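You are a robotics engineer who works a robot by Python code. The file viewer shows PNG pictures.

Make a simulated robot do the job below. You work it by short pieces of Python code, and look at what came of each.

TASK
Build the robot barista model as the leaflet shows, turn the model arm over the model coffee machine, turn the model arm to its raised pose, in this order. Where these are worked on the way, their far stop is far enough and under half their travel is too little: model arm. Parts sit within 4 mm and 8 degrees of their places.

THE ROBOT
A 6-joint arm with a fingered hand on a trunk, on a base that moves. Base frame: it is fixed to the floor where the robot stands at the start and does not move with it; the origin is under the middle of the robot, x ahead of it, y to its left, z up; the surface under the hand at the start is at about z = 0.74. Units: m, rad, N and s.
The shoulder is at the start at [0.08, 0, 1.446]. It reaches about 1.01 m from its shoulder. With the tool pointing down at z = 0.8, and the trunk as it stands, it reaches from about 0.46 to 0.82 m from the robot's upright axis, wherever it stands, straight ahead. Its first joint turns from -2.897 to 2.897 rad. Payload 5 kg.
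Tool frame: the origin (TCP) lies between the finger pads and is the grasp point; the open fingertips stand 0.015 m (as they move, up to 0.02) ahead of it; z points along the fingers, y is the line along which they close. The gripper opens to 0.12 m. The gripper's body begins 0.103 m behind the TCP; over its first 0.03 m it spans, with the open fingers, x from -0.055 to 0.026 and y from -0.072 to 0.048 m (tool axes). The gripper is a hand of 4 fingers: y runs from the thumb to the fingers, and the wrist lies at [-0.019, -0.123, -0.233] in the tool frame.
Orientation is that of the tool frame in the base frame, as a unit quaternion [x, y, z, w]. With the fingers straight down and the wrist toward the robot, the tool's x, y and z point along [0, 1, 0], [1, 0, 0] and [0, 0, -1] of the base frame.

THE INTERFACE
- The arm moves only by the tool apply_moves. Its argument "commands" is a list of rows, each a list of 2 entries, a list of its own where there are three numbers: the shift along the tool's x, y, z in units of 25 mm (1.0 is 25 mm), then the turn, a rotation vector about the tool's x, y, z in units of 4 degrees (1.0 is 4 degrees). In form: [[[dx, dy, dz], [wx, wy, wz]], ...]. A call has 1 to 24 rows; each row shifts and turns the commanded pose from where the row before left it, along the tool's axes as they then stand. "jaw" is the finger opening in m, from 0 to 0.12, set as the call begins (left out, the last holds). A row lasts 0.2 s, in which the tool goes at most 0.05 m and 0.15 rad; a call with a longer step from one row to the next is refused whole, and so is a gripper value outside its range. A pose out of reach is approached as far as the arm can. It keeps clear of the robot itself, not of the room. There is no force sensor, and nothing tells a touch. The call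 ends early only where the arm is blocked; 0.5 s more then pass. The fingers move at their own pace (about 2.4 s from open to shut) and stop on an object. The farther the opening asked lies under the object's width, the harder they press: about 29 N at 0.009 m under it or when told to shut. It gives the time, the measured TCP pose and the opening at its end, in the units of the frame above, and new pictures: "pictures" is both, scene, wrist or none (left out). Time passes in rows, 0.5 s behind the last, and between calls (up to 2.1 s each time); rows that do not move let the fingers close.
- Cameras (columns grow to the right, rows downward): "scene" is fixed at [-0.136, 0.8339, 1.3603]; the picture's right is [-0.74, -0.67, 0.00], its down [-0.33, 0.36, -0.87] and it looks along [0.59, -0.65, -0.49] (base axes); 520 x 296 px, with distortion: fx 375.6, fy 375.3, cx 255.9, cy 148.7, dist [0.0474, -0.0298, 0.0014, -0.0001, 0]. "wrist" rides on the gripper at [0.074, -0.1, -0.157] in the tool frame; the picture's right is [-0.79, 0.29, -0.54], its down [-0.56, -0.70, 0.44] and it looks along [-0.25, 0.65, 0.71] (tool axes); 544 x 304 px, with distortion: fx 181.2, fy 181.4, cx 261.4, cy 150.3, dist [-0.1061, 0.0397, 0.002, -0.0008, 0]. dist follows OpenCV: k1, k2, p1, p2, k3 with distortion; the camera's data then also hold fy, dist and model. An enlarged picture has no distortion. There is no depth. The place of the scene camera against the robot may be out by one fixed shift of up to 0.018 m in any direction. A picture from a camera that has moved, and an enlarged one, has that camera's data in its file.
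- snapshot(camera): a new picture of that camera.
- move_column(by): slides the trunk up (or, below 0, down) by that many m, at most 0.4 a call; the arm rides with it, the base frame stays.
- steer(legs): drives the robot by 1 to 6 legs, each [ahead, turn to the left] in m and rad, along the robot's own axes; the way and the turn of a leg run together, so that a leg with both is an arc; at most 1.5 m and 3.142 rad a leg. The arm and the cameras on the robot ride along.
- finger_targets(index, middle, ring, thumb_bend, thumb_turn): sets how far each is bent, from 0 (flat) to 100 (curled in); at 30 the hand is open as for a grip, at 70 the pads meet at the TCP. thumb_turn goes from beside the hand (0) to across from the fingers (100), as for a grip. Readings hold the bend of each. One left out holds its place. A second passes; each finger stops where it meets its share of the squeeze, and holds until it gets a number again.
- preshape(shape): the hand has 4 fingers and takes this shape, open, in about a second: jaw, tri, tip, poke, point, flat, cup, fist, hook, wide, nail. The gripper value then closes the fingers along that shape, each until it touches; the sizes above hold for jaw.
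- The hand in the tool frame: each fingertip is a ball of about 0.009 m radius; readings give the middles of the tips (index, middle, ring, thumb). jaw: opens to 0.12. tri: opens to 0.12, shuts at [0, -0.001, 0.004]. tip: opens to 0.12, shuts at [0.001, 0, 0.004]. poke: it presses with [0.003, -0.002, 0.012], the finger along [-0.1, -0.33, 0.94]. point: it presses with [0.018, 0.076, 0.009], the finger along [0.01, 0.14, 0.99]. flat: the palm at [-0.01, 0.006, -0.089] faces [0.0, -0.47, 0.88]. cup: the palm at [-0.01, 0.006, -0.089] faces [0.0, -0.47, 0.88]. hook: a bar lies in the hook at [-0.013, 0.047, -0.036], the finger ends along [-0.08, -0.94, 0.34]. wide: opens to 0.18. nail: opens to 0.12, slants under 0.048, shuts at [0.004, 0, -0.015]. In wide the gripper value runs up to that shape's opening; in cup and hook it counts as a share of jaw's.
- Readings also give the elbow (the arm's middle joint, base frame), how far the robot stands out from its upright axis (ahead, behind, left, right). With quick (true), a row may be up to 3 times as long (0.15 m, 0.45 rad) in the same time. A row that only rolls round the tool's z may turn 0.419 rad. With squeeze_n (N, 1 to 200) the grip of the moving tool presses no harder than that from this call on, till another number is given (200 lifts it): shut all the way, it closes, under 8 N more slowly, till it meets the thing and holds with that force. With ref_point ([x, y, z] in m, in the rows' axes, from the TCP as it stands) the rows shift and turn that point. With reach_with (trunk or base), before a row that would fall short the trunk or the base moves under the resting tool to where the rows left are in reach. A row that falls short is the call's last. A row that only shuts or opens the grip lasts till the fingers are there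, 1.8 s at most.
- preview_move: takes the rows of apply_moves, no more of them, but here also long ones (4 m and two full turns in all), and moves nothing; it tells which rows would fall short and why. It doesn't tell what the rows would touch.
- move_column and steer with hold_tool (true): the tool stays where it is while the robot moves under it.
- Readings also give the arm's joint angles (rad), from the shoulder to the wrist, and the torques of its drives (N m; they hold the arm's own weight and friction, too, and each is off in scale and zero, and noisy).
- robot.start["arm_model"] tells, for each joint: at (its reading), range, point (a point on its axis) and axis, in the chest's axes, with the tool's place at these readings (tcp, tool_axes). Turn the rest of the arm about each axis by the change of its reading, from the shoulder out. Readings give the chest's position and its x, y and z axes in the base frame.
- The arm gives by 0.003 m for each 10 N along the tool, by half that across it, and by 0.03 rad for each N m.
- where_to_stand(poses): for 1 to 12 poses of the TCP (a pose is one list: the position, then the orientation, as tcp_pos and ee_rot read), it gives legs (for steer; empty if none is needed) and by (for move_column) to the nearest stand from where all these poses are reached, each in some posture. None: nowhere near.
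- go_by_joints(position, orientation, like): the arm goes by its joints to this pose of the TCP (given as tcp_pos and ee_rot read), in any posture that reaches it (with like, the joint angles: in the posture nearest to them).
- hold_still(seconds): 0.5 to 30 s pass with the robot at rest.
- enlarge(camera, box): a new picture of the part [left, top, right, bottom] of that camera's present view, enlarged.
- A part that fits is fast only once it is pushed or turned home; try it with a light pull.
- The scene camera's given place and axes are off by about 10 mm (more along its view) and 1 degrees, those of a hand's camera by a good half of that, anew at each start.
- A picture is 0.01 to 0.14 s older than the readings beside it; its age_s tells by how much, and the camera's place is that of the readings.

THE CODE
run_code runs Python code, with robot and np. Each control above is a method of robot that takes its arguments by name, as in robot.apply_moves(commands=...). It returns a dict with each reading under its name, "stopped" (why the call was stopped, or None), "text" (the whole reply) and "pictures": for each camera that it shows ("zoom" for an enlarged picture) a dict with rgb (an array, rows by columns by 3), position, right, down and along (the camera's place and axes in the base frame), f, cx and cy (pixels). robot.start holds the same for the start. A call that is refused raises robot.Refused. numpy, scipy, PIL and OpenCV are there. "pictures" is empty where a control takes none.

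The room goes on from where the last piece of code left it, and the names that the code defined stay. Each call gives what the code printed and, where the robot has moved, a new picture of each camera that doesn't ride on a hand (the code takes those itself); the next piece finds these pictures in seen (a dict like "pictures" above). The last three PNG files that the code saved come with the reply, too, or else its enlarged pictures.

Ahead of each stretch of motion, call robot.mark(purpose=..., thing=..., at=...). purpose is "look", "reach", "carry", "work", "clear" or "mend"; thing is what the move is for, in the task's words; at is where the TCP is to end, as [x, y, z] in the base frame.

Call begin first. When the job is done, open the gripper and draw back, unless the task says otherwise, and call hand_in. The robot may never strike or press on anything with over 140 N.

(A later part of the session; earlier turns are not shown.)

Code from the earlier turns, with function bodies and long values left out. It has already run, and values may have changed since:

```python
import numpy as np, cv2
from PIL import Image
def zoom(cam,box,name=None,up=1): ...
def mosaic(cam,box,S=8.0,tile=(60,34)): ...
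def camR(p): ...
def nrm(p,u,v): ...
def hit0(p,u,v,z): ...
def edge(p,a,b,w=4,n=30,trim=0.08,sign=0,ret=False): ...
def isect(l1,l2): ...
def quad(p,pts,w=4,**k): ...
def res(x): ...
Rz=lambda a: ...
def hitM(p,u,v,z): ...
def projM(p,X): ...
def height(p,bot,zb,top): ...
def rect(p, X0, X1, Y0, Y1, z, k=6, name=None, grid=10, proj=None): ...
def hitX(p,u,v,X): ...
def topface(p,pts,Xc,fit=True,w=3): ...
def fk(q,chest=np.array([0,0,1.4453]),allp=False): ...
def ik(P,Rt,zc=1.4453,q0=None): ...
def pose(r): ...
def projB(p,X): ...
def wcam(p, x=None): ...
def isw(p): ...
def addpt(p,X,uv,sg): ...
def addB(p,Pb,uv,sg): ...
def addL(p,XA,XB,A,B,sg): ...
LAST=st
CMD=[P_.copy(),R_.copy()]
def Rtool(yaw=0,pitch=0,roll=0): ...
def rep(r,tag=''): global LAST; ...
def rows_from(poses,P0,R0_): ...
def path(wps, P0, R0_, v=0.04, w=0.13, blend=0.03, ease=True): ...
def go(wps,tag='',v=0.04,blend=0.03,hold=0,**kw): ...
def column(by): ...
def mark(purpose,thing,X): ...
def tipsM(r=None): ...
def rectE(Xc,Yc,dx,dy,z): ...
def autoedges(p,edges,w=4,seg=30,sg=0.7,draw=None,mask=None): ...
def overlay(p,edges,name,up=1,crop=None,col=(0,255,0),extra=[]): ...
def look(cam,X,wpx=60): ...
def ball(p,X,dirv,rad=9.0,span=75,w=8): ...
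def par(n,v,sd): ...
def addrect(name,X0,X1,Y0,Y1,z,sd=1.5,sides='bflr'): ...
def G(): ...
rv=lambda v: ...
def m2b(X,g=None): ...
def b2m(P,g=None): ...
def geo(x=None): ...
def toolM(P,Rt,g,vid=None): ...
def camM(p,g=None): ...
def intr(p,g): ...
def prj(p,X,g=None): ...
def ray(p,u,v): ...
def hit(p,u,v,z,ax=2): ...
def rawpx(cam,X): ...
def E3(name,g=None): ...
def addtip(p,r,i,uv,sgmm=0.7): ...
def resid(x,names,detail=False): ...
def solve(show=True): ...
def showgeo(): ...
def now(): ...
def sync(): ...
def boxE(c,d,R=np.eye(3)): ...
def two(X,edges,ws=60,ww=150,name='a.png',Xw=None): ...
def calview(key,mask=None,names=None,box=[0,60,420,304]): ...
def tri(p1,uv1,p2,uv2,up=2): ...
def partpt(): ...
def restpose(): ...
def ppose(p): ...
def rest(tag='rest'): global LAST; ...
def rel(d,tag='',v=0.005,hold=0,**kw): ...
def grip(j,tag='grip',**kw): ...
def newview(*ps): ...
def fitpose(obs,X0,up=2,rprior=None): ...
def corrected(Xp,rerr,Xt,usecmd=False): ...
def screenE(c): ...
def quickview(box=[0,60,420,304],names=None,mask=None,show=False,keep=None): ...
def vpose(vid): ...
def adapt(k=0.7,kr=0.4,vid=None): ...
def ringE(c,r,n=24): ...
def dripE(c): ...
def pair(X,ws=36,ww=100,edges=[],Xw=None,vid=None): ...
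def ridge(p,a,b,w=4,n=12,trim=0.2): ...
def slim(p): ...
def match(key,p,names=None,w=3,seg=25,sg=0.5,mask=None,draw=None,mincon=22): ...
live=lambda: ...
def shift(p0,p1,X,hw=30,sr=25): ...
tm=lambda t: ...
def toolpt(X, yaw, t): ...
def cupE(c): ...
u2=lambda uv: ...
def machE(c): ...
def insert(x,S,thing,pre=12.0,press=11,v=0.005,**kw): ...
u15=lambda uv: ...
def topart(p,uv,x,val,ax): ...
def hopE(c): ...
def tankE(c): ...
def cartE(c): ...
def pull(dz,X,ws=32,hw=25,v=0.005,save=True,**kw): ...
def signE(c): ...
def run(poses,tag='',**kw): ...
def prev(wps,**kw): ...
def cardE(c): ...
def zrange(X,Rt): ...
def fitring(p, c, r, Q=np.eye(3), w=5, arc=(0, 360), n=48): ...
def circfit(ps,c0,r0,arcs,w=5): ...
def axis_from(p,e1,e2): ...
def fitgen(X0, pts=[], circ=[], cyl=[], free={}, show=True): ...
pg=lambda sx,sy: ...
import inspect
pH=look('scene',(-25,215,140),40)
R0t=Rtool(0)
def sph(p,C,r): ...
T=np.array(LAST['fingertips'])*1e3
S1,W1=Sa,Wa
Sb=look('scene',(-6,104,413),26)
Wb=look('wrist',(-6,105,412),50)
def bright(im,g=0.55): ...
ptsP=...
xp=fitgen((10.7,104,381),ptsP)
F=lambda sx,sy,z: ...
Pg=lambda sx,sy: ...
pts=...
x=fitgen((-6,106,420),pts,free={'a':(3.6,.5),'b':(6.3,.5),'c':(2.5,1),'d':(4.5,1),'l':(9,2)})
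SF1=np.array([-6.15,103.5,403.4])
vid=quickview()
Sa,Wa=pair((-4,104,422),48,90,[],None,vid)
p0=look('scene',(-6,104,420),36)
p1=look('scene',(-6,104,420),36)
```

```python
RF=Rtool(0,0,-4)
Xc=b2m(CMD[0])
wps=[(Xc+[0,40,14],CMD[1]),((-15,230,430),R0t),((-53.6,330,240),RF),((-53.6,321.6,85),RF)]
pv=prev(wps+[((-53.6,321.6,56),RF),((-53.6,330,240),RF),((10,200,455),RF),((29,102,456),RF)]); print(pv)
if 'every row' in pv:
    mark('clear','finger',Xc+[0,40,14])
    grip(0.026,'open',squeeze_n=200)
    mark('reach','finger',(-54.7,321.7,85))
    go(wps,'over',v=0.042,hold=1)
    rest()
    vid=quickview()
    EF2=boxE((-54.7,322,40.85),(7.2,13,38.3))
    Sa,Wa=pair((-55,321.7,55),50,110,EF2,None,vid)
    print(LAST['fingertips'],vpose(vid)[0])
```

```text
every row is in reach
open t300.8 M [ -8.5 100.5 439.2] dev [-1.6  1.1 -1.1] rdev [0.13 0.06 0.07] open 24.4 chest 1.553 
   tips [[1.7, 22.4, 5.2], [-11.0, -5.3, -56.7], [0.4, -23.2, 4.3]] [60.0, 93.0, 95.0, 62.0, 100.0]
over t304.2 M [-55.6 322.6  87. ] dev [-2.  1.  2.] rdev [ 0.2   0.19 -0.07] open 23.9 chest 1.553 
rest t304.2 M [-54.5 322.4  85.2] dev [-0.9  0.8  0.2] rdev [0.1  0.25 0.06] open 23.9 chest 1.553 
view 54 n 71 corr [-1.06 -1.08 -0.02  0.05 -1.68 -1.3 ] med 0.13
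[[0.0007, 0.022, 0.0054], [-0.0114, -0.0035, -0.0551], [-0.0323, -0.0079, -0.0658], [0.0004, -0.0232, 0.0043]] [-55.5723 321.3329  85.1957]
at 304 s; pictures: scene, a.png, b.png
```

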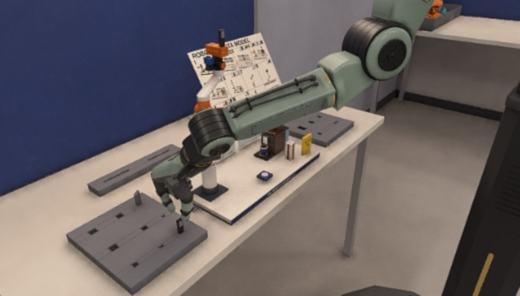

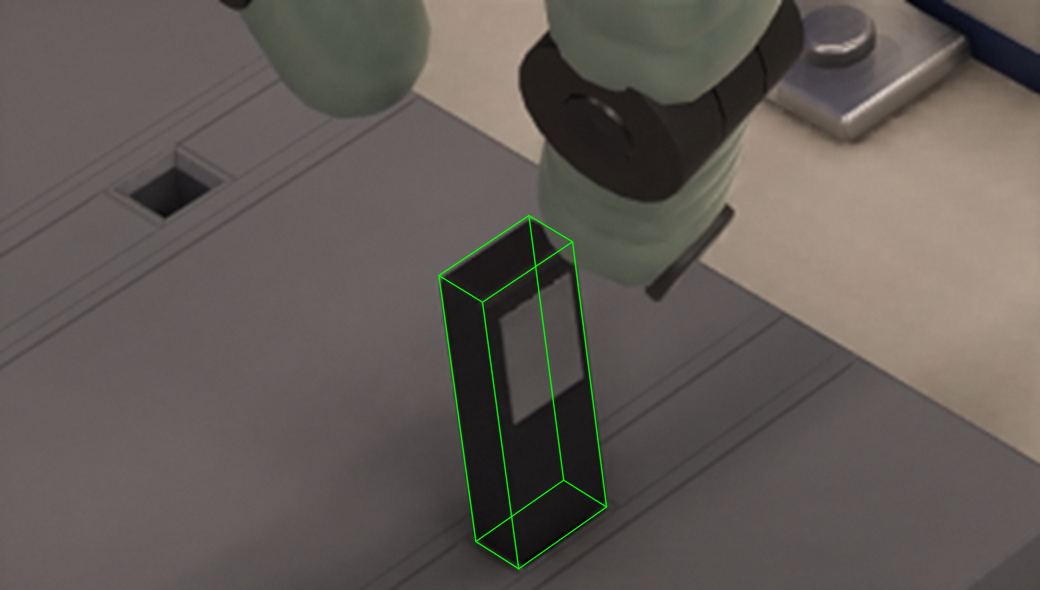

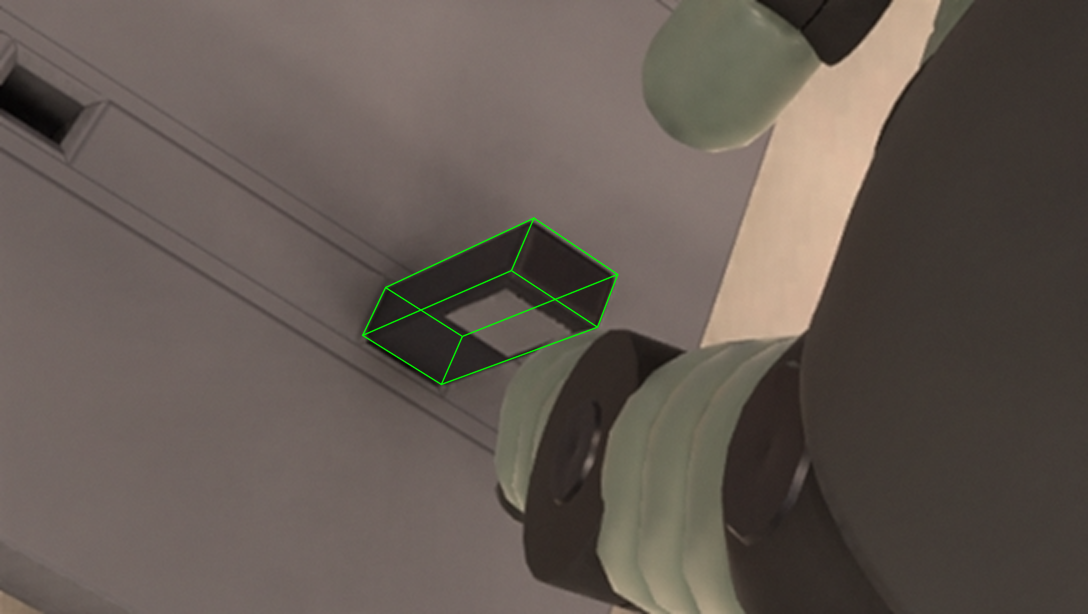

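```python
mark('reach','finger',(-54.7,320,57.6))
go([((-53.1,320.0,57.6),RF)],'down',v=0.015,hold=1)
grip(0.0,'grip',squeeze_n=18)
rest()
S0=look('scene',(-55,321.7,50),50); W0=look('wrist',(-55,321.7,50),100)
Image.fromarray(np.hstack([overlay(S0,EF2,None,up=1)[:296],overlay(W0,EF2,None,up=1)[:296]])).save('c.png')
T=np.array(LAST['fingertips'])*1e3
if 1.5<LAST['opening']*1e3<8 and abs(T[0,0]-T[3,0])<7:
    mark('carry','finger',(28.3,101,456))
    go([((-53.1,320.0,76),RF)],'lift',v=0.008)
    go([((-53,326,170),RF),((-5,250,385),RF),((29.5,170,458),RF),((29.8,140,457),RF),((29.8,101.5,456),RF)],'over',v=0.04,blend=0.02,hold=1)
    rest()
    vid=quickview()
    Sa,Wa=pair((20,104,428),60,120,[],None,vid)
    print(LAST['fingertips'],vpose(vid)[0],LAST['joint angles'])
```

```text
down t305.3 M [-53.9 321.3  56.7] dev [-0.8  1.3 -0.9] rdev [0.19 0.03 0.1 ] open 23.9 chest 1.553 
grip t307.0 M [-53.6 320.8  56.8] dev [-0.5  0.8 -0.8] rdev [ 0.03  0.03 -0.07] open 0.3 chest 1.553 
   tips [[5.0, 9.3, 6.4], [-11.3, -3.2, -63.8], [0.5, -12.4, 2.9]] [67.0, 98.0, 99.0, 68.0, 100.0]
rest t307.0 M [-53.2 318.7  56.8] dev [-0.1 -1.3 -0.8] rdev [ 0.16  0.11 -0.13] open 0.3 chest 1.553 
Traceback (most recent call last):
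  File "code158", line 6, in <module>
    Image.fromarray(np.hstack([overlay(S0,EF2,None,up=1)[:296],overlay(W0,EF2,None,up=1)[:296]])).save('c.png')
                    ~~~~~~~~~^^^^^^^^^^^^^^^^^^^^^^^^^^^^^^^^^^^^^^^^^^^^^^^^^^^^^^^^^^^^^^^^^^^
ValueError: all the input array dimensions except for the concatenation axis must match exactly, but along dimension 0, the array at index 0 has size 295 and the array at index 1 has size 296
at 307 s; pictures: scene, 1761_zoom.png, 1762_zoom.png, 1763_zoom.png
```

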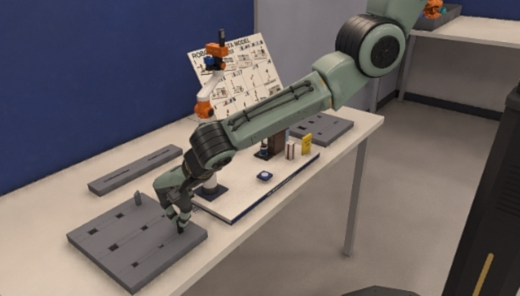

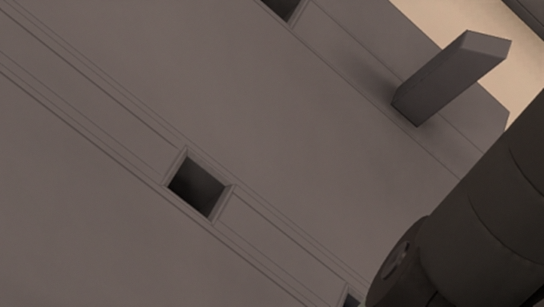

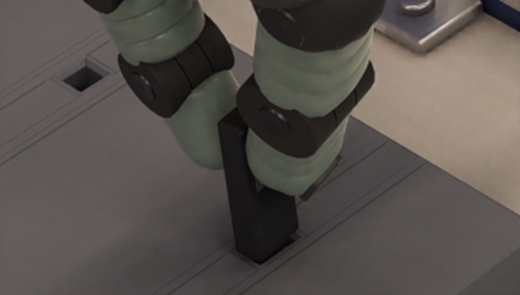

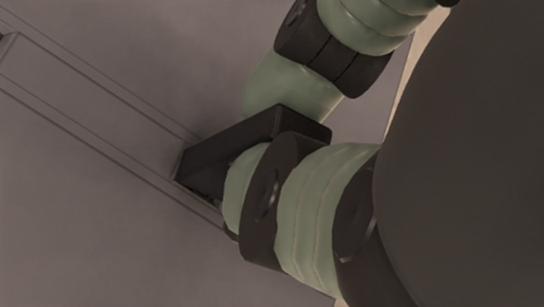

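```python
mark('carry','finger',(28.3,101,456))
go([((-53.1,320.0,76),RF)],'lift',v=0.008)
go([((-53,326,170),RF),((-5,250,385),RF),((30.5,175,458),RF),((30.5,140,457),RF),((30.2,101.5,456),RF)],'over',v=0.04,blend=0.02,hold=1)
rest()
vid=quickview()
Sa,Wa=pair((20,104,428),60,120,[],None,vid)
print(LAST['fingertips'],vpose(vid)[0],LAST['joint angles'])
Sb=look('scene',(28,104,413),26); Wb=look('wrist',(28,105,412),50); Wb['vid']=vid; Sb['vid']=vid
```

```text
lift t308.3 M [-53.8 320.5  75.1] dev [-0.7  0.5 -0.9] rdev [ 0.19  0.03 -0.07] open 0.0 chest 1.553 
over t311.7 M [ 30.  102.7 456.4] dev [-0.2  1.2  0.4] rdev [ 0.19  0.03 -0.07] open 0.0 chest 1.554 
rest t311.7 M [ 29.9 102.4 456.7] dev [-0.3  0.9  0.7] rdev [0.21 0.23 0.03] open 0.0 chest 1.554 
view 55 n 132 corr [-0.06 -0.23 -0.51  0.19 -0.52  0.15] med 0.15
[[0.0035, 0.0086, 0.006], [-0.0111, -0.0022, -0.0689], [-0.0338, -0.0051, -0.0775], [0.0014, -0.0122, 0.0029]] [ 29.8544 102.1289 456.1791] [-0.569, 0.316, 0.0, 2.199, -0.37, -1.932, 0.251]
at 312 s; pictures: scene, a.png, b.png
```

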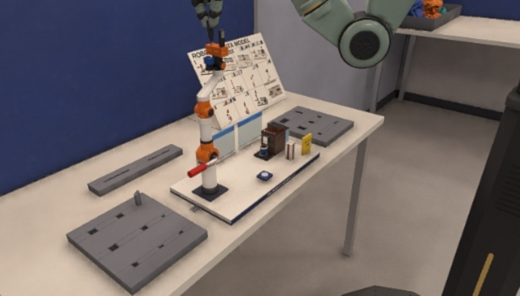

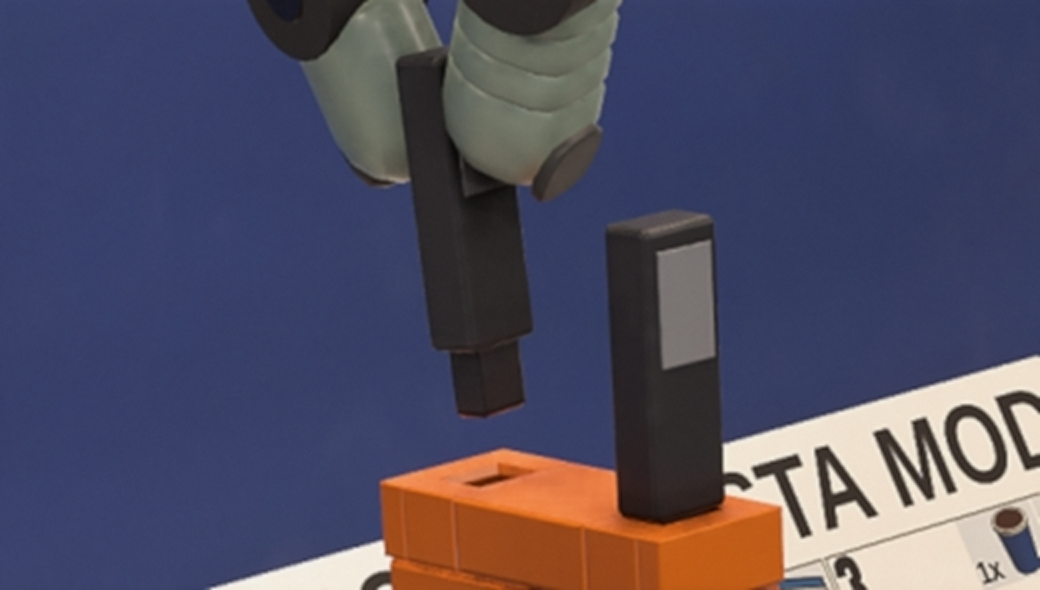

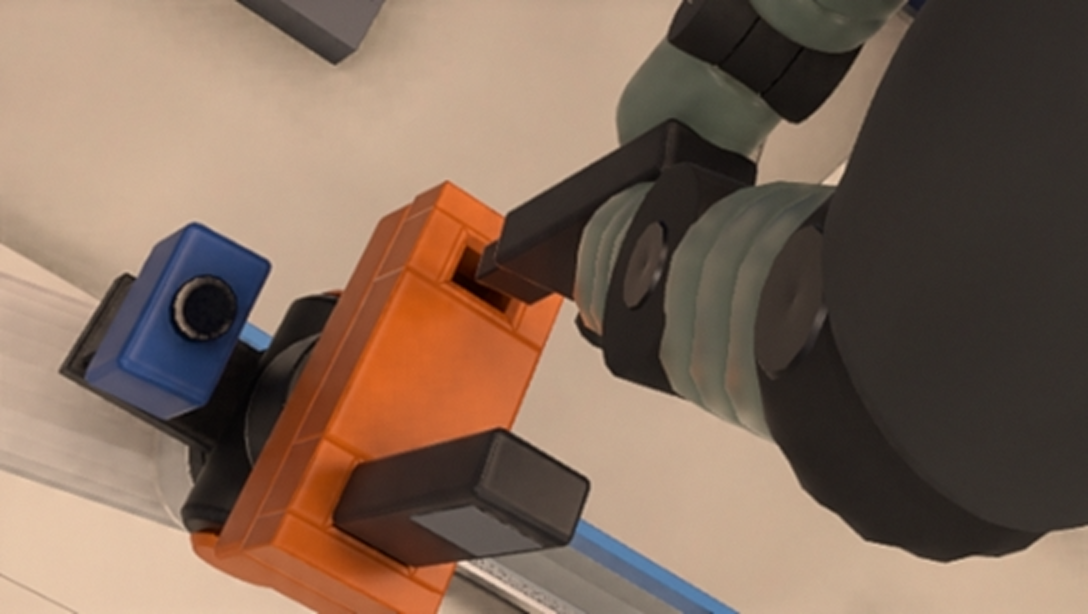

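```python
S1,W1=Sa,Wa
Image.fromarray(bright(overlay(Sb,[],None,up=2))).save('a.png');Image.fromarray(bright(overlay(Wb,[],None,up=2))).save('b.png')
```

```text
at 312 s; pictures: a.png, b.png
```

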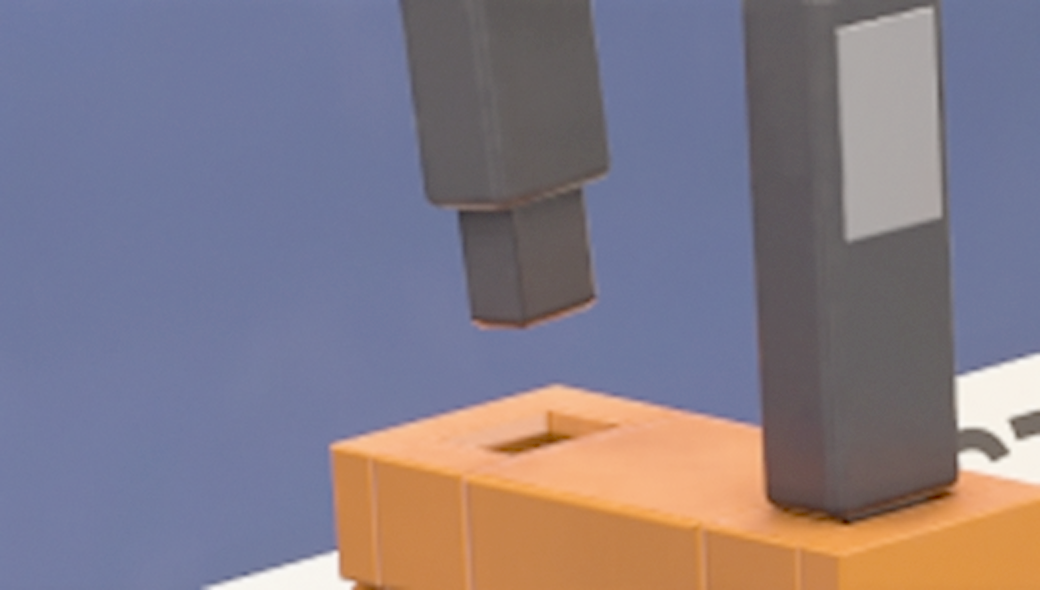

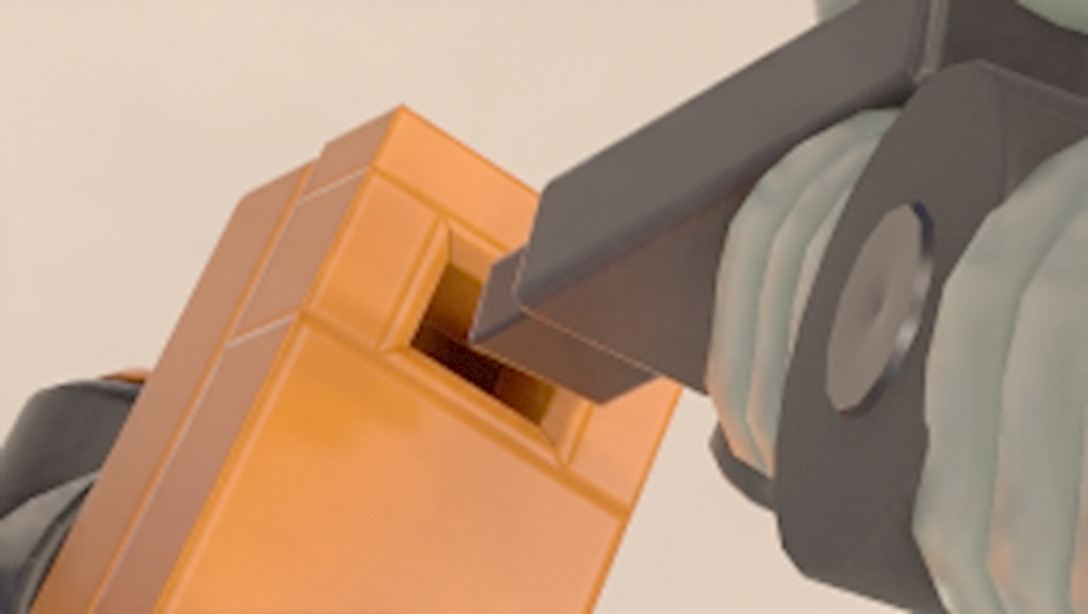

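```python
ptsP=[(Sb,(555,383),(26,-12,22.4)),(Sb,(838,556),(-26,12,22.4)),(S1,(781,507),(-26,-12,22.4)),(Sb,(330,445),(26,12,22.4)),
(Wb,(402,104),(26,12,22.4)),(W1,(272,546),(-26,12,22.4))]
xp=fitgen((10.7,104,381),ptsP)
print([topart(Wb,uv,xp,22.4,2).round(1) for uv in [(447,222),(386,351),(563,466)]])
pts=[(Sb,(426,205),F(1,1,0)),(Sb,(499,211),F(-1,1,0)),(Sb,(611,174),F(-1,-1,0)),(Sb,(472,323),Pg(1,1)),(Sb,(525,328),Pg(-1,1)),(Sb,(597,303),Pg(-1,-1)),
(Wb,(545,186),F(1,1,0)),(Wb,(513,304),F(-1,1,0)),(Wb,(492,264),Pg(1,1)),(Wb,(469,343),Pg(-1,1)),(Wb,(602,404),Pg(-1,-1)),
(S1,(396,60),F(1,1,38.2)),(W1,(672,118),F(1,1,38.2)),(W1,(757,162),F(1,-1,38.2))]
x=fitgen((28,104,420),pts,free={'a':(3.5,.3),'b':(6.5,.3),'c':(2.5,.3),'d':(4.35,.3),'l':(8.7,.5)})
print('peg FL',tri(Sb,(525,328),Wb,(469,343)),'FR',tri(Sb,(597,303),Wb,(602,404)))
# clearance of the thumb's nail from the first finger
print('nail',tri(S1,(541,198),W1,(583,335)))
```

```text
pose [ 11.42 102.68 380.62   0.19  -0.35   0.26] {} res [-0.   0.1  0.1  0.   0.2 -0.1 -0.  -0.   0.  -0.  -0.1 -0.2]
[array([21.3,  6.3, 22.4]), array([12.7,  6.4, 22.4]), array([12.5, -6.6, 22.4])]
pose [ 26.43 104.14 421.35  -0.88   4.29   7.05] {'a': np.float64(3.51), 'b': np.float64(6.47), 'c': np.float64(2.46), 'd': np.float64(4.4), 'l': np.float64(8.84)} res [ 0.   0.2  0.2  0.1 -0.2  0.1 -0.1  0.1 -0.2 -0.  -0.2 -0.1  0.   0.1 -0.   0.   0.1  0.1  0.1  0.2  0.   0.1 -0.3 -0.7 -0.1 -0.   0.1  0.2  0.  -0.  -0.
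  0.1  0.1]
peg FL (array([ 22.8, 108. , 412.6]), 0.3) FR (array([ 23.9,  99.2, 412.7]), 0.3)
nail (array([ 12. , 104.8, 442.1]), 1.7)
at 312 s; pictures: none, as the robot has not moved
```

```python
SF2=np.array([28.4,102.7,403.1])
Xc,Rc=corrected(x[:3],x[3:],SF2+[0,0,11.5]); pv=prev([(Xc,Rc),(Xc-[0,0,20],Rc)]); print(pv)
if 'every row' in pv:
    insert(x,SF2,'finger',pre=11.5,press=7.5,v=0.004)
    print(shift(pH,look('scene',(-25,215,140),40),(-25,225,140),hw=50))
    vid=quickview()
    Sa,Wa=pair((14,104,424),52,100,[],None,vid)
    Image.fromarray(bright(overlay(Sa,[],None,up=2),0.7)).save('a.png');Image.fromarray(bright(overlay(Wa,[],None,up=2),0.7)).save('b.png')
```

```text
every row is in reach
press t314.0 M [ 29.6  98.3 436.8] dev [ 0.4 -0.9  6.4] rdev [ 0.51 -0.45  0.28] open 0.3 chest 1.554 
  tq [-0.88, 10.72, -0.13, 1.53, 0.75, -0.24, 0.06] [[3.5, 8.6, 6.0], [-11.1, -2.2, -68.9], [0.7, -11.1, 3.2]]
rest t314.0 M [ 29.6  98.9 436.8] dev [ 0.4 -0.3  6.4] rdev [ 0.51 -0.47  0.32] open 0.3 chest 1.554 
  expected seat TCP z 437.9
rise 0.67 mm (px -1.0 -3.0, ncc 1.00)
view 56 n 115 corr [-0.35 -0.84  0.21 -0.41 -0.51 -0.53] med 0.13
at 314 s; pictures: scene, a.png, b.png
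```

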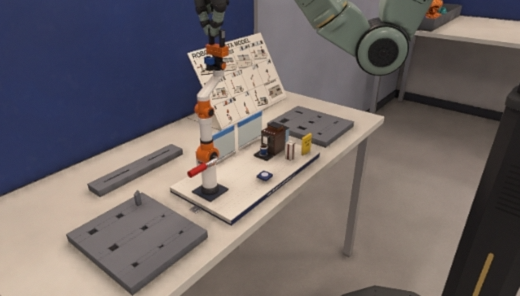

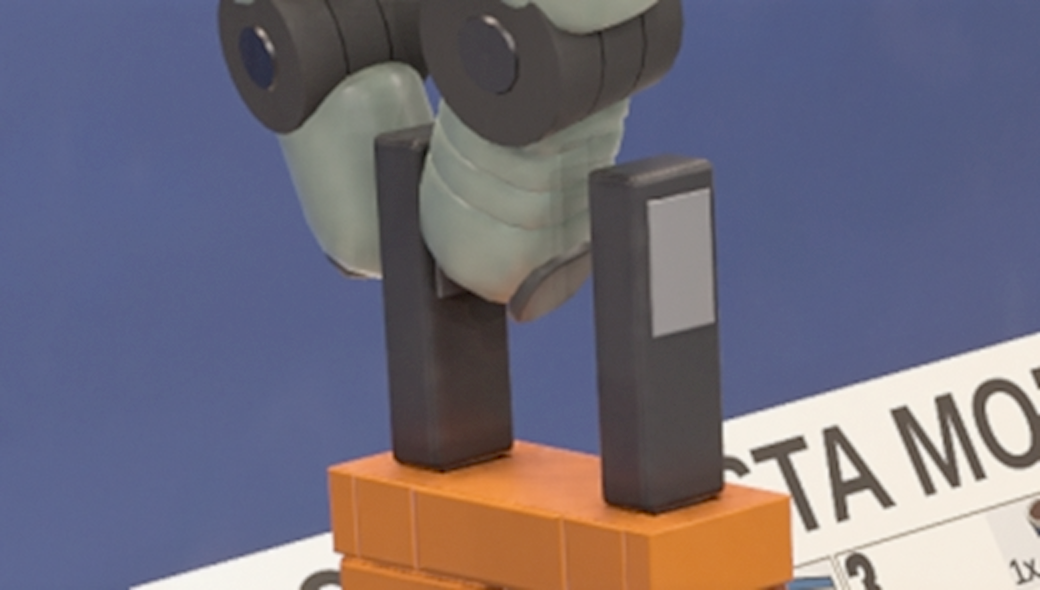

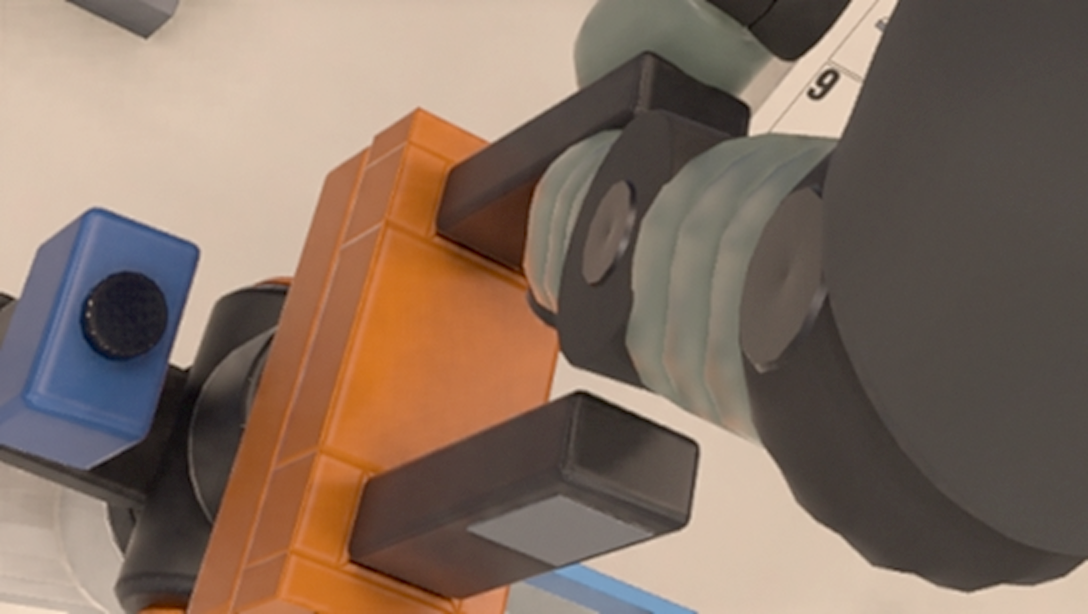

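```python
mark('work','finger',b2m(CMD[0])+[0,0,8.7])
p0=look('scene',(20,104,420),40); rel((0,0,8.7),'pull',v=0.005,hold=1); p1=look('scene',(20,104,420),40)
print('finger2 top',shift(p0,p1,(32,109,440),hw=12),'foot',shift(p0,p1,(27,106,404),hw=20),'finger1 top',shift(p0,p1,(-6,103,440),hw=20))
Image.fromarray(bright(np.hstack([p0['rgb'],p1['rgb']]),0.7)).resize((1560,444)).save('a.png')
```

```text
pull t314.8 M [ 28.7 100.  438.2] dev [-0.5  0.7 -0.9] rdev [ 0.29 -0.19  0.26] open 0.3 chest 1.553 
   tq [-0.5, 18.23, 0.33, 5.62, -0.43, 1.05, 0.21] tips [[3.5, 8.6, 6.0], [-11.1, -2.2, -68.9], [0.7, -12.5, 2.6]]
rest t314.8 M [ 30.   98.3 438.3] dev [ 0.8 -1.  -0.7] rdev [ 0.32 -0.04  0.32] open 0.3 chest 1.553 
finger2 top rise 0.20 mm (px -1.4 -1.1, ncc 0.99) foot rise 0.09 mm (px -0.9 -0.4, ncc 1.00) finger1 top rise -0.03 mm (px -2.2 0.3, ncc 0.97)
at 315 s; pictures: scene, a.png
```

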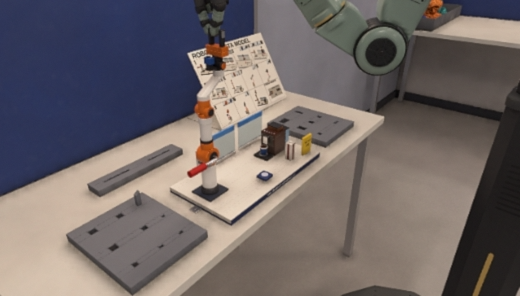

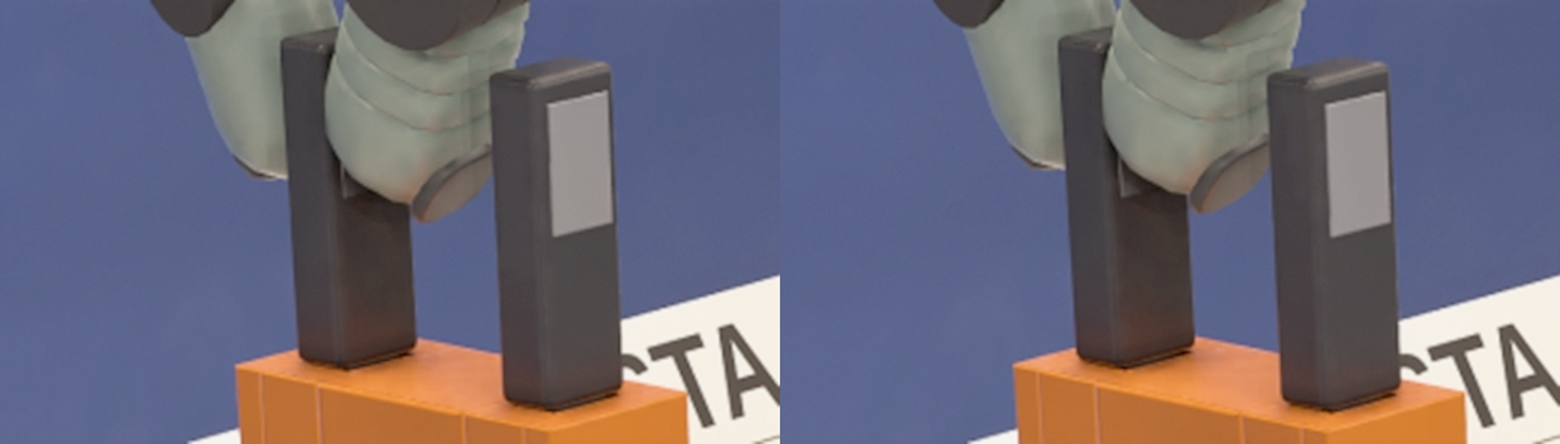

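```python
am=robot.start['arm_model']; print([ (j['range']) for j in am['joints']] if 'joints' in am else am)
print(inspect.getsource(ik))
AX=np.array([-26.0,160.0,135.5]); Rm=geo()[0]
def lever(th,r=79,pitch=15,roll=-8,off=(0,0,0)):
    Q=rv([np.radians(th),0,0]); R_=Rtool(0,pitch,0); R_=Rm@rv([np.radians(roll),0,0])@Rm.T@R_
    X=np.array([0,r,0.])+Rm.T@R_@np.array(off,float)
    return AX+Q@X, Rm@Q@Rm.T@R_
print((Rm.T@lever(0)[1]).round(2))
for pitch in (0,15,30):
  for zc in (1.40,1.48,1.555):
    q=np.array([-0.3,0.2,0,1.6,-0.3,-1.3,0.5]); out=[]
    for th in (0,20,40,60,80):
        X,R_=lever(th,pitch=pitch); q,e=ik(m2b(X),R_,zc,q); out.append(np.r_[q[[0,1,3,4,5,6]],e].round(2).tolist())
    print(pitch,zc); [print('   ',o) for o in out]
```

```text
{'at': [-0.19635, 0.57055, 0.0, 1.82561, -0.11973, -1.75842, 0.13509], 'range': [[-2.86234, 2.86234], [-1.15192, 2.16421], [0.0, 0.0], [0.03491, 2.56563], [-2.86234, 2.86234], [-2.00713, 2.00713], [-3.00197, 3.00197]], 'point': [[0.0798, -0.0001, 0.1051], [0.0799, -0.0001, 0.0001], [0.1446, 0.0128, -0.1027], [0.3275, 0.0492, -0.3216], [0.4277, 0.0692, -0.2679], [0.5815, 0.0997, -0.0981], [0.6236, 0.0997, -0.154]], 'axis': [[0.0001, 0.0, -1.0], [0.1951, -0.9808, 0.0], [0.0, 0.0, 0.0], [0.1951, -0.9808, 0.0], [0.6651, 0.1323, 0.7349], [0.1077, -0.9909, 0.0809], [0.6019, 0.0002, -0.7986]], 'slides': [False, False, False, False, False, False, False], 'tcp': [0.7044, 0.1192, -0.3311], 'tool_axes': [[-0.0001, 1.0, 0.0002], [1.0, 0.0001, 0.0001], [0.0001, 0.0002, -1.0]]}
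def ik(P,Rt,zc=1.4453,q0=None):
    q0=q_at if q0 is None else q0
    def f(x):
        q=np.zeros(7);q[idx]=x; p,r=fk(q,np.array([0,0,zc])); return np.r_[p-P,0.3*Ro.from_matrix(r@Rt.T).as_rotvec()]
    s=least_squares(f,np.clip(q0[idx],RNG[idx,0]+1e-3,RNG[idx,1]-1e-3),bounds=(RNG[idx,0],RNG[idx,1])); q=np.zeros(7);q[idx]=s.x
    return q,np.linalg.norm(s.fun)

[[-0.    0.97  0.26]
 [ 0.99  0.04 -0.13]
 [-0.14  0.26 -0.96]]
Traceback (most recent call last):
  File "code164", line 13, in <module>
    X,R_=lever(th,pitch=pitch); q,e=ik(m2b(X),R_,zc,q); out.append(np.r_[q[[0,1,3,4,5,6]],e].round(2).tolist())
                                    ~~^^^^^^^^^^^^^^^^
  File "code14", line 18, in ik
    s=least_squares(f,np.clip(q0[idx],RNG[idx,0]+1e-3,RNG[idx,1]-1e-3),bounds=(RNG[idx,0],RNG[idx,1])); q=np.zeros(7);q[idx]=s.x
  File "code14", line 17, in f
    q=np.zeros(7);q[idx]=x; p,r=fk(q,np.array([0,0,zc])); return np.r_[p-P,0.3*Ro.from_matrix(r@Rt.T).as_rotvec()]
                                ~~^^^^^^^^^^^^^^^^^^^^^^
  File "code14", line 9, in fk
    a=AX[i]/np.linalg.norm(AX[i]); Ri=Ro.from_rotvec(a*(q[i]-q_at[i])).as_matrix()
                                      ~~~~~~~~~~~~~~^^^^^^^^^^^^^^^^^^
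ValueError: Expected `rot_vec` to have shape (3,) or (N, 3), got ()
at 315 s; pictures: none, as the robot has not moved
```

```python
AX=np.array(am['axis'],float); HUB=np.array([-26.0,160.0,135.5]); RMB=geo()[0]
def lever(th,r=79,pitch=15,roll=-8,off=(0,0,0)):
    Q=rv([np.radians(th),0,0]); R_=Rtool(0,pitch,0); R_=RMB@rv([np.radians(roll),0,0])@RMB.T@R_
    X=np.array([0,r,0.])+RMB.T@R_@np.array(off,float)
    return HUB+Q@X, RMB@Q@RMB.T@R_
print(fk(np.array(LAST['joint angles']),np.array([0,0,1.553]))[0],LAST['tcp_pos'])
for pitch in (0,15,30):
  for zc in (1.40,1.48,1.555):
    qq=np.array([-0.3,0.2,0,1.6,-0.3,-1.3,0.5]); out=[]
    for th in (0,20,40,60,80):
        X,R_=lever(th,pitch=pitch); qq,ee=ik(m2b(X),R_,zc,qq); out.append(np.r_[qq[[0,1,3,4,5,6]],ee].round(2).tolist())
    print(pitch,zc); [print('   ',o) for o in out]
```

```text
[0.5323 0.2205 1.1782] [np.float64(0.5346850988607347), np.float64(0.21957122757060935), np.float64(1.1786281588377838)]
0 1.4
    [-0.94, 0.21, 1.77, -0.56, -1.61, 0.7, 0.0]
    [-0.79, 0.08, 1.99, -0.29, -1.46, 0.75, 0.0]
    [-0.6, -0.05, 2.1, 0.05, -1.22, 0.74, 0.0]
    [-0.39, -0.16, 2.08, 0.51, -0.98, 0.58, 0.0]
    [-0.2, -0.22, 1.94, 1.09, -0.86, 0.25, 0.0]
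0 1.48
    [-0.94, 0.18, 1.58, -0.57, -1.42, 0.82, 0.0]
    [-0.79, 0.03, 1.81, -0.3, -1.23, 0.82, 0.0]
    [-0.6, -0.1, 1.91, 0.06, -0.98, 0.72, 0.0]
    [-0.39, -0.19, 1.87, 0.61, -0.78, 0.42, 0.0]
    [-0.2, -0.2, 1.69, 1.3, -0.77, -0.05, 0.0]
0 1.555
    [-0.94, 0.18, 1.35, -0.6, -1.23, 0.95, 0.0]
    [-0.79, 0.02, 1.6, -0.33, -1.03, 0.89, 0.0]
    [-0.6, -0.1, 1.69, 0.07, -0.77, 0.71, 0.0]
    [-0.39, -0.17, 1.63, 0.78, -0.61, 0.2, 0.0]
    [-0.2, -0.15, 1.41, 1.54, -0.73, -0.38, 0.0]
15 1.4
    [-1.03, 0.1, 1.8, -0.79, -1.41, 0.84, 0.0]
    [-0.92, -0.03, 2.0, -0.58, -1.23, 0.94, 0.0]
    [-0.76, -0.16, 2.11, -0.32, -0.97, 1.02, 0.0]
    [-0.57, -0.27, 2.11, 0.07, -0.65, 0.95, 0.0]
    [-0.38, -0.33, 2.0, 0.84, -0.42, 0.47, 0.0]
15 1.48
    [-1.03, 0.08, 1.58, -0.83, -1.25, 1.01, 0.0]
    [-0.92, -0.06, 1.79, -0.64, -1.04, 1.09, 0.0]
    [-0.76, -0.19, 1.89, -0.39, -0.74, 1.13, 0.0]
    [-0.57, -0.28, 1.88, 0.1, -0.42, 0.91, 0.0]
    [-0.38, -0.31, 1.74, 1.38, -0.32, -0.11, 0.0]
15 1.555
    [-1.03, 0.1, 1.33, -0.9, -1.1, 1.19, 0.0]
    [-0.92, -0.05, 1.56, -0.74, -0.87, 1.26, 0.0]
    [-0.76, -0.17, 1.66, -0.52, -0.55, 1.29, 0.0]
    [-0.57, -0.24, 1.62, 0.2, -0.2, 0.8, 0.0]
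    [-0.38, -0.24, 1.45, -1.11, 0.35, 2.34, 0.0]
30 1.4
    [-1.12, 0.01, 1.75, -1.07, -1.24, 1.06, 0.0]
    [-1.04, -0.1, 1.91, -0.95, -1.08, 1.25, 0.0]
    [-0.93, -0.21, 2.02, -0.86, -0.86, 1.49, 0.0]
    [-0.8, -0.31, 2.04, -0.81, -0.57, 1.77, 0.0]
    [-0.66, -0.38, 1.98, -0.96, -0.26, 2.25, 0.0]
30 1.48
    [-1.12, 0.02, 1.5, -1.16, -1.13, 1.28, 0.0]
    [-1.04, -0.1, 1.68, -1.08, -0.96, 1.49, 0.0]
    [-0.93, -0.21, 1.78, -1.05, -0.72, 1.76, 0.0]
    [-0.8, -0.3, 1.79, -1.15, -0.44, 2.17, 0.0]
    [-0.66, -0.34, 1.74, -1.69, -0.22, 3.0, 0.01]
30 1.555
    [-1.12, 0.07, 1.21, -1.27, -1.05, 1.54, 0.0]
    [-1.04, -0.06, 1.42, -1.24, -0.86, 1.75, 0.0]
    [-0.93, -0.17, 1.52, -1.3, -0.63, 2.08, 0.0]
    [-0.8, -0.24, 1.52, -1.64, -0.4, 2.7, 0.0]
    [-0.69, -0.29, 1.59, -1.68, -0.26, 3.0, 0.04]
at 315 s; pictures: none, as the robot has not moved
```

```python
LV=lambda th,d=-2.5:lever(th,r=78,pitch=0,roll=-8,off=(0,0,d))
Xc=b2m(CMD[0])
Xa,Ra=LV(0,-40)
w1=[(Xc+[0.5,2,16],CMD[1]),((28,160,456),RF),((-12,275,400),Ra)]
w2=[(LV(0,-130)[0],Ra),(Xa,Ra)]
pv=prev(w1+w2+[LV(t) for t in (0,15,30,45,60,75)]); print(pv)
if 'every row' in pv:
    mark('clear','finger',Xc+[0,60,18])
    grip(0.011,'open',squeeze_n=200)
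    go(w1[:1],'up',v=0.01)
    mark('reach','model arm',Xa)
    go(w1[1:],'over',v=0.042)
    rep(robot.preshape(shape='tri'),'shape')
    go(w2,'down',v=0.04,jaw=0.040,hold=2)
    rest()
    vid=quickview()
    Sa,Wa=pair((-26,232,150),64,120,[],None,vid)
    print(LAST['fingertips'],vpose(vid)[0],Xa)
```

```text
every row is in reach
open t316.2 M [ 28.   99.6 438. ] dev [-1.2  0.4 -1.1] rdev [ 0.3  -0.03  0.26] open 12.5 chest 1.553 
   tips [[3.2, 14.9, 4.4], [-11.7, -2.1, -68.0], [0.5, -16.5, 2.7]] [65.0, 100.0, 100.0, 65.0, 100.0]
up t317.2 M [ 29.1 102.5 453.3] dev [-0.6  1.2 -1.8] rdev [ 0.3  -0.03  0.26] open 10.6 chest 1.553 
over t319.0 M [-12.  276.8 400. ] dev [-0.   1.8  0. ] rdev [ 0.13 -0.01 -0.06] open 10.2 chest 1.552 
shape t319.9 M [-13.5 277.  399. ] dev [-1.5  2.  -1. ] rdev [ 0.05 -0.09  0.03] open 110.8 chest 1.553 
down t322.2 M [-27.2 245.3 175.7] dev [-1.2  1.8  0.6] rdev [ 0.05 -0.09  0.03] open 39.0 chest 1.553 
rest t322.2 M [-26.6 243.7 175.8] dev [-0.6  0.1  0.7] rdev [0.15 0.08 0.06] open 39.0 chest 1.553 
view 57 n 103 corr [-0.81  0.22 -1.49 -1.24 -1.35  0.47] med 0.17
[[0.0106, 0.0277, 0.0047], [-0.0114, 0.0275, 0.0042], [-0.0328, -0.008, -0.0672], [-0.0003, -0.0268, 0.0034]] [-27.3781 243.9142 174.3513] [-26.     243.5669 175.1107]
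at 322 s; pictures: scene, a.png, b.png
```

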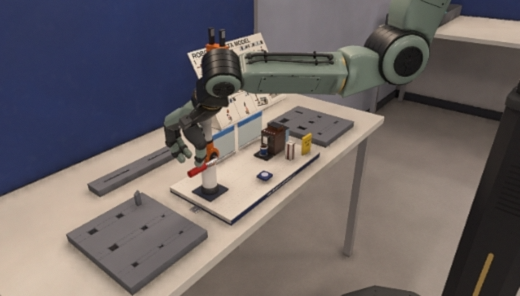

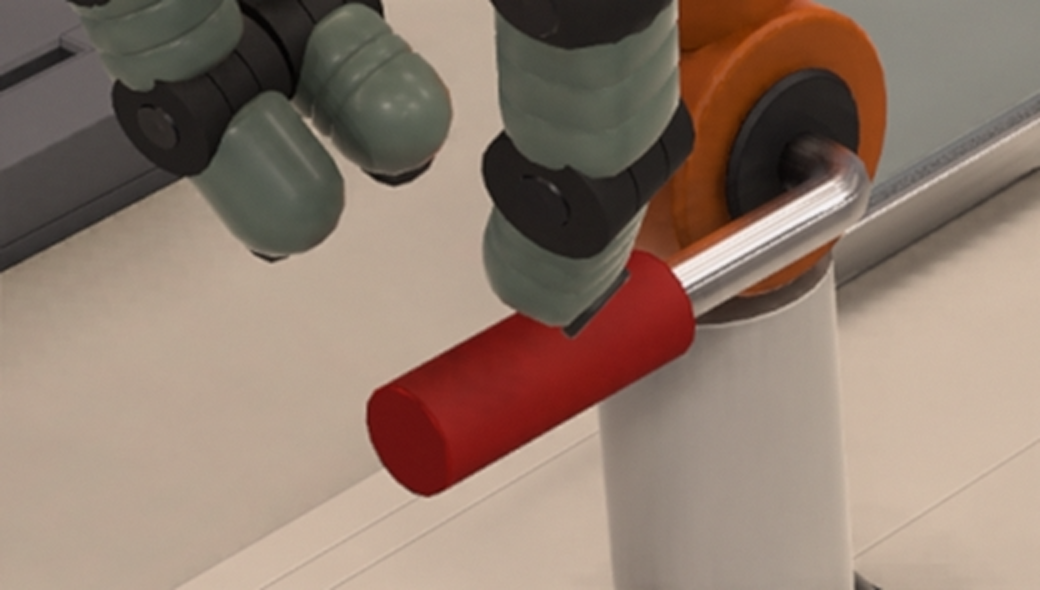

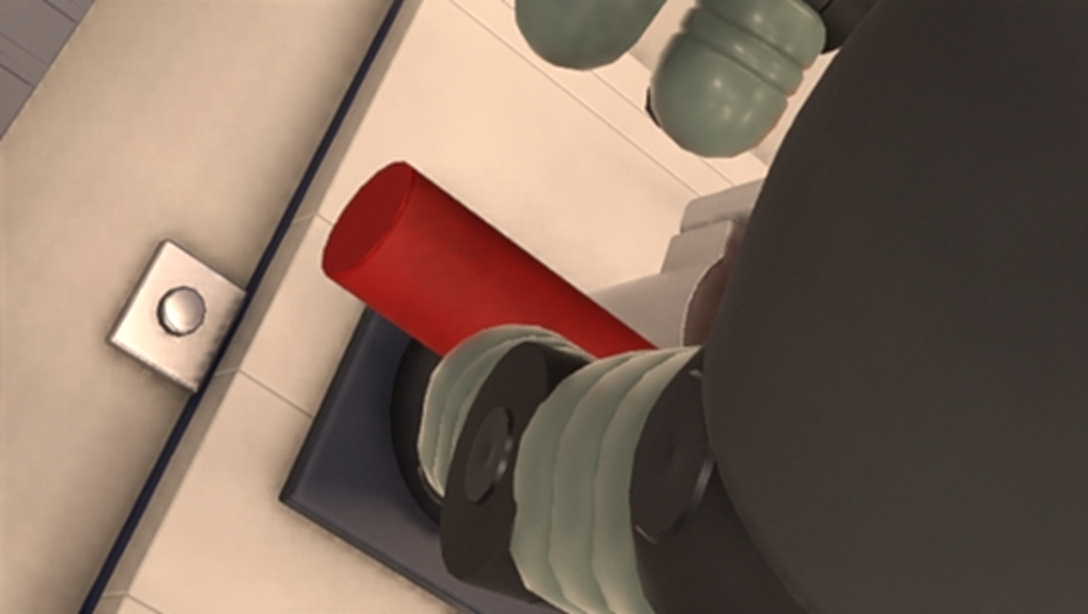

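```python
print(tri(Sa,(407,441),Wa,(367,220)))
OFFL=np.array([1.0,-0.4,0.0])
def LV(th,d=-2.5):
    X,R_=lever(th,r=76,pitch=0,roll=-8,off=(0,0,d)); return X+OFFL,R_
mark('reach','model arm',LV(0.6)[0])
go([LV(0.6)],'down',v=0.015,hold=1)
grip(0.0,'grip',squeeze_n=28)
rest()
vid=quickview()
Sa,Wa=pair((-26,225,145),64,120,[],None,vid)
print(LAST['fingertips'],vpose(vid)[0],LV(0.6)[0],LAST['joint torques'])
Wg=look('wrist',(-26,240,136),80)
```

```text
(array([-26.3, 255. , 136.4]), 0.4)
down t323.5 M [-24.1 237.6 136.7] dev [ 0.9  1.7 -2.1] rdev [ 0.1  -0.1   0.11] open 40.0 chest 1.553 
grip t325.2 M [-23.8 237.6 136.9] dev [ 1.2  1.7 -1.9] rdev [ 0.18 -0.03  0.02] open 14.2 chest 1.553 
   tips [[10.8, 14.6, 5.7], [-11.0, 15.8, 3.5], [0.7, -17.3, 2.8]] [66.0, 66.0, 95.0, 65.0, 100.0]
rest t325.2 M [-23.9 236.  138. ] dev [ 1.1  0.  -0.8] rdev [0.15 0.05 0.06] open 14.2 chest 1.553 
view 58 n 96 corr [-0.83 -0.01  0.21 -0.26 -0.81  0.81] med 0.14
[[0.0108, 0.0146, 0.0057], [-0.011, 0.0158, 0.0035], [-0.0338, -0.0072, -0.0667], [0.0007, -0.0173, 0.0028]] [-24.758  235.9517 138.2147] [-25.     235.9178 138.775 ] [-1.32, 17.79, 0.23, 7.68, -1.11, 0.42, 0.1]
at 325 s; pictures: scene, a.png, b.png
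```

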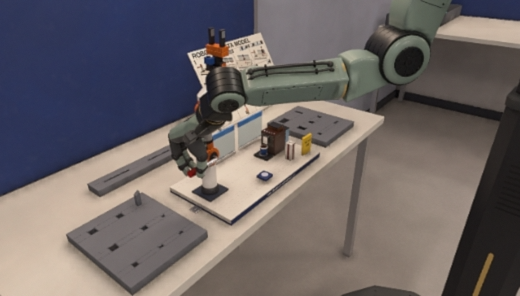

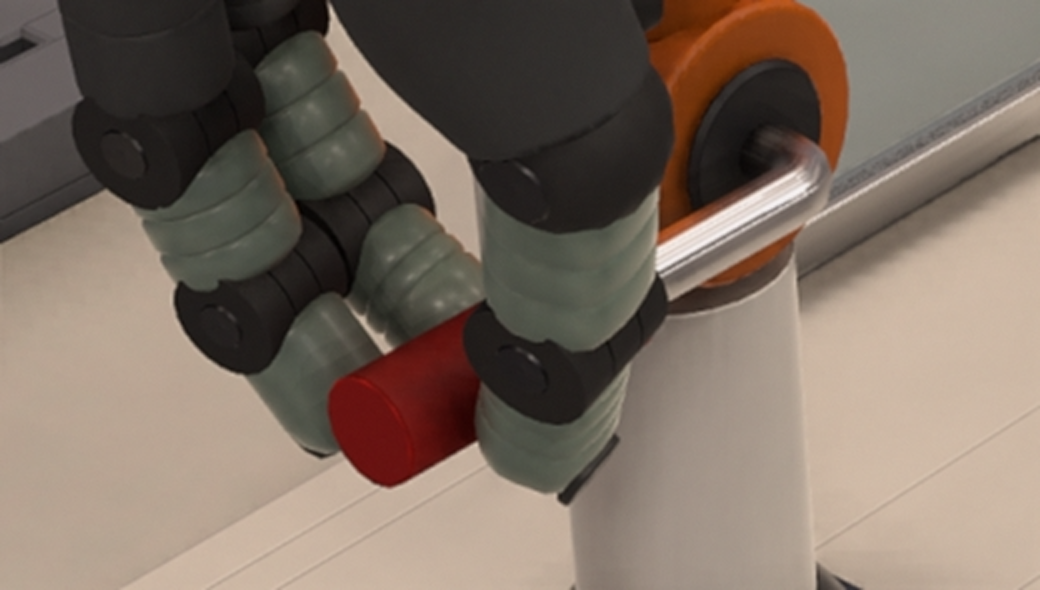

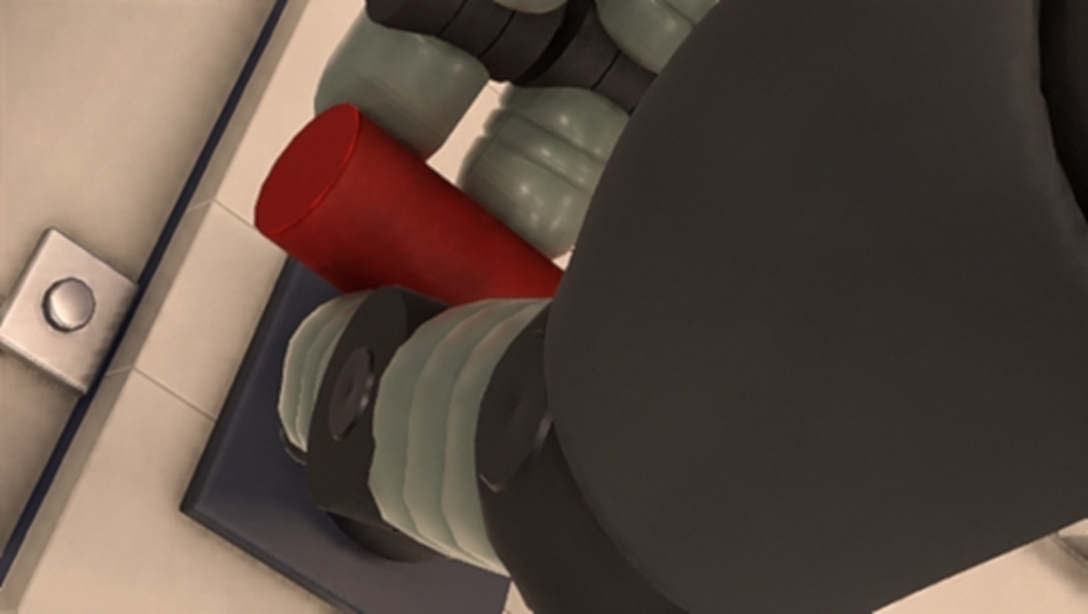

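```python
TH=[0.6]
def ang(P=None):
    X=b2m(pose(LAST)[0]) if P is None else P; X0=LV(0)[0]-OFFL
    return np.degrees(np.arctan2(X[2]-HUB[2],X[1]-HUB[1])-np.arctan2(X0[2]-HUB[2],X0[1]-HUB[1]))
def arc(to,step=2.5,tag='turn'):
    n=max(1,int(np.ceil(abs(to-TH[0])/step))); wt=np.ones(n+(1 if n>2 else 0))
    if n>2: wt[0]=wt[-1]=0.5
    ts=TH[0]+(to-TH[0])*np.cumsum(wt)/wt.sum()
    ps=[(m2b(LV(t)[0]),LV(t)[1]) for t in ts]; run(ps,tag); TH[0]=to; rest()
    print('  cmd %.1f  hand at %.1f deg'%(to,ang()),LAST['joint torques'],LAST['joint angles'],(np.array(LAST['fingertips'])[[0,1,3]]*1e3).round(1).tolist())
def armE(th):
    Q=rv([np.radians(th),0,0]); f=lambda X:np.array([0,160,135.5])+Q@(np.array(X,float)-[0,160,135.5])
    return boxE(f((10.7,105,392.4)),(52,24,22.4),Q)+boxE(f((10.7,134,374.2)),(22,13,15.2),Q)+boxE(f((-6.4,105,422.7)),(7,13,38.3),Q)+boxE(f((27.9,105,422.7)),(7,13,38.3),Q),f
mark('work','model arm',LV(36)[0])
arc(36)
Ee,ff=armE(ang())
s_=look('scene',ff((10,130,300)),190); w_=look('wrist',ff((-26,240,136)),80)
Image.fromarray(overlay(s_,Ee,None,up=2)).save('a.png')
Image.fromarray(np.hstack([Wg['rgb'][:300],w_['rgb'][:300]]).astype(np.uint8)).save('b.png')
```

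```text
turn t328.9 M [-26.3 222.1 180.6] dev [-1.3  2.2 -1.8] rdev [-0.09 -0.11  0.09] open 12.0 chest 1.553 
rest t328.9 M [-25.1 222.  179.8] dev [-0.1  2.  -2.6] rdev [0.04 0.16 0.24] open 12.0 chest 1.553 
  cmd 36.0  hand at 33.7 deg [-0.22, 13.13, 0.01, 10.19, -0.01, 1.42, 0.19] [-0.637, -0.086, 0.0, 1.693, -0.017, -0.819, 0.749] [[11.5, 14.1, 4.2], [-13.5, 15.0, 4.5], [-0.1, -14.8, 3.3]]
at 329 s; pictures: scene, a.png, b.png
```

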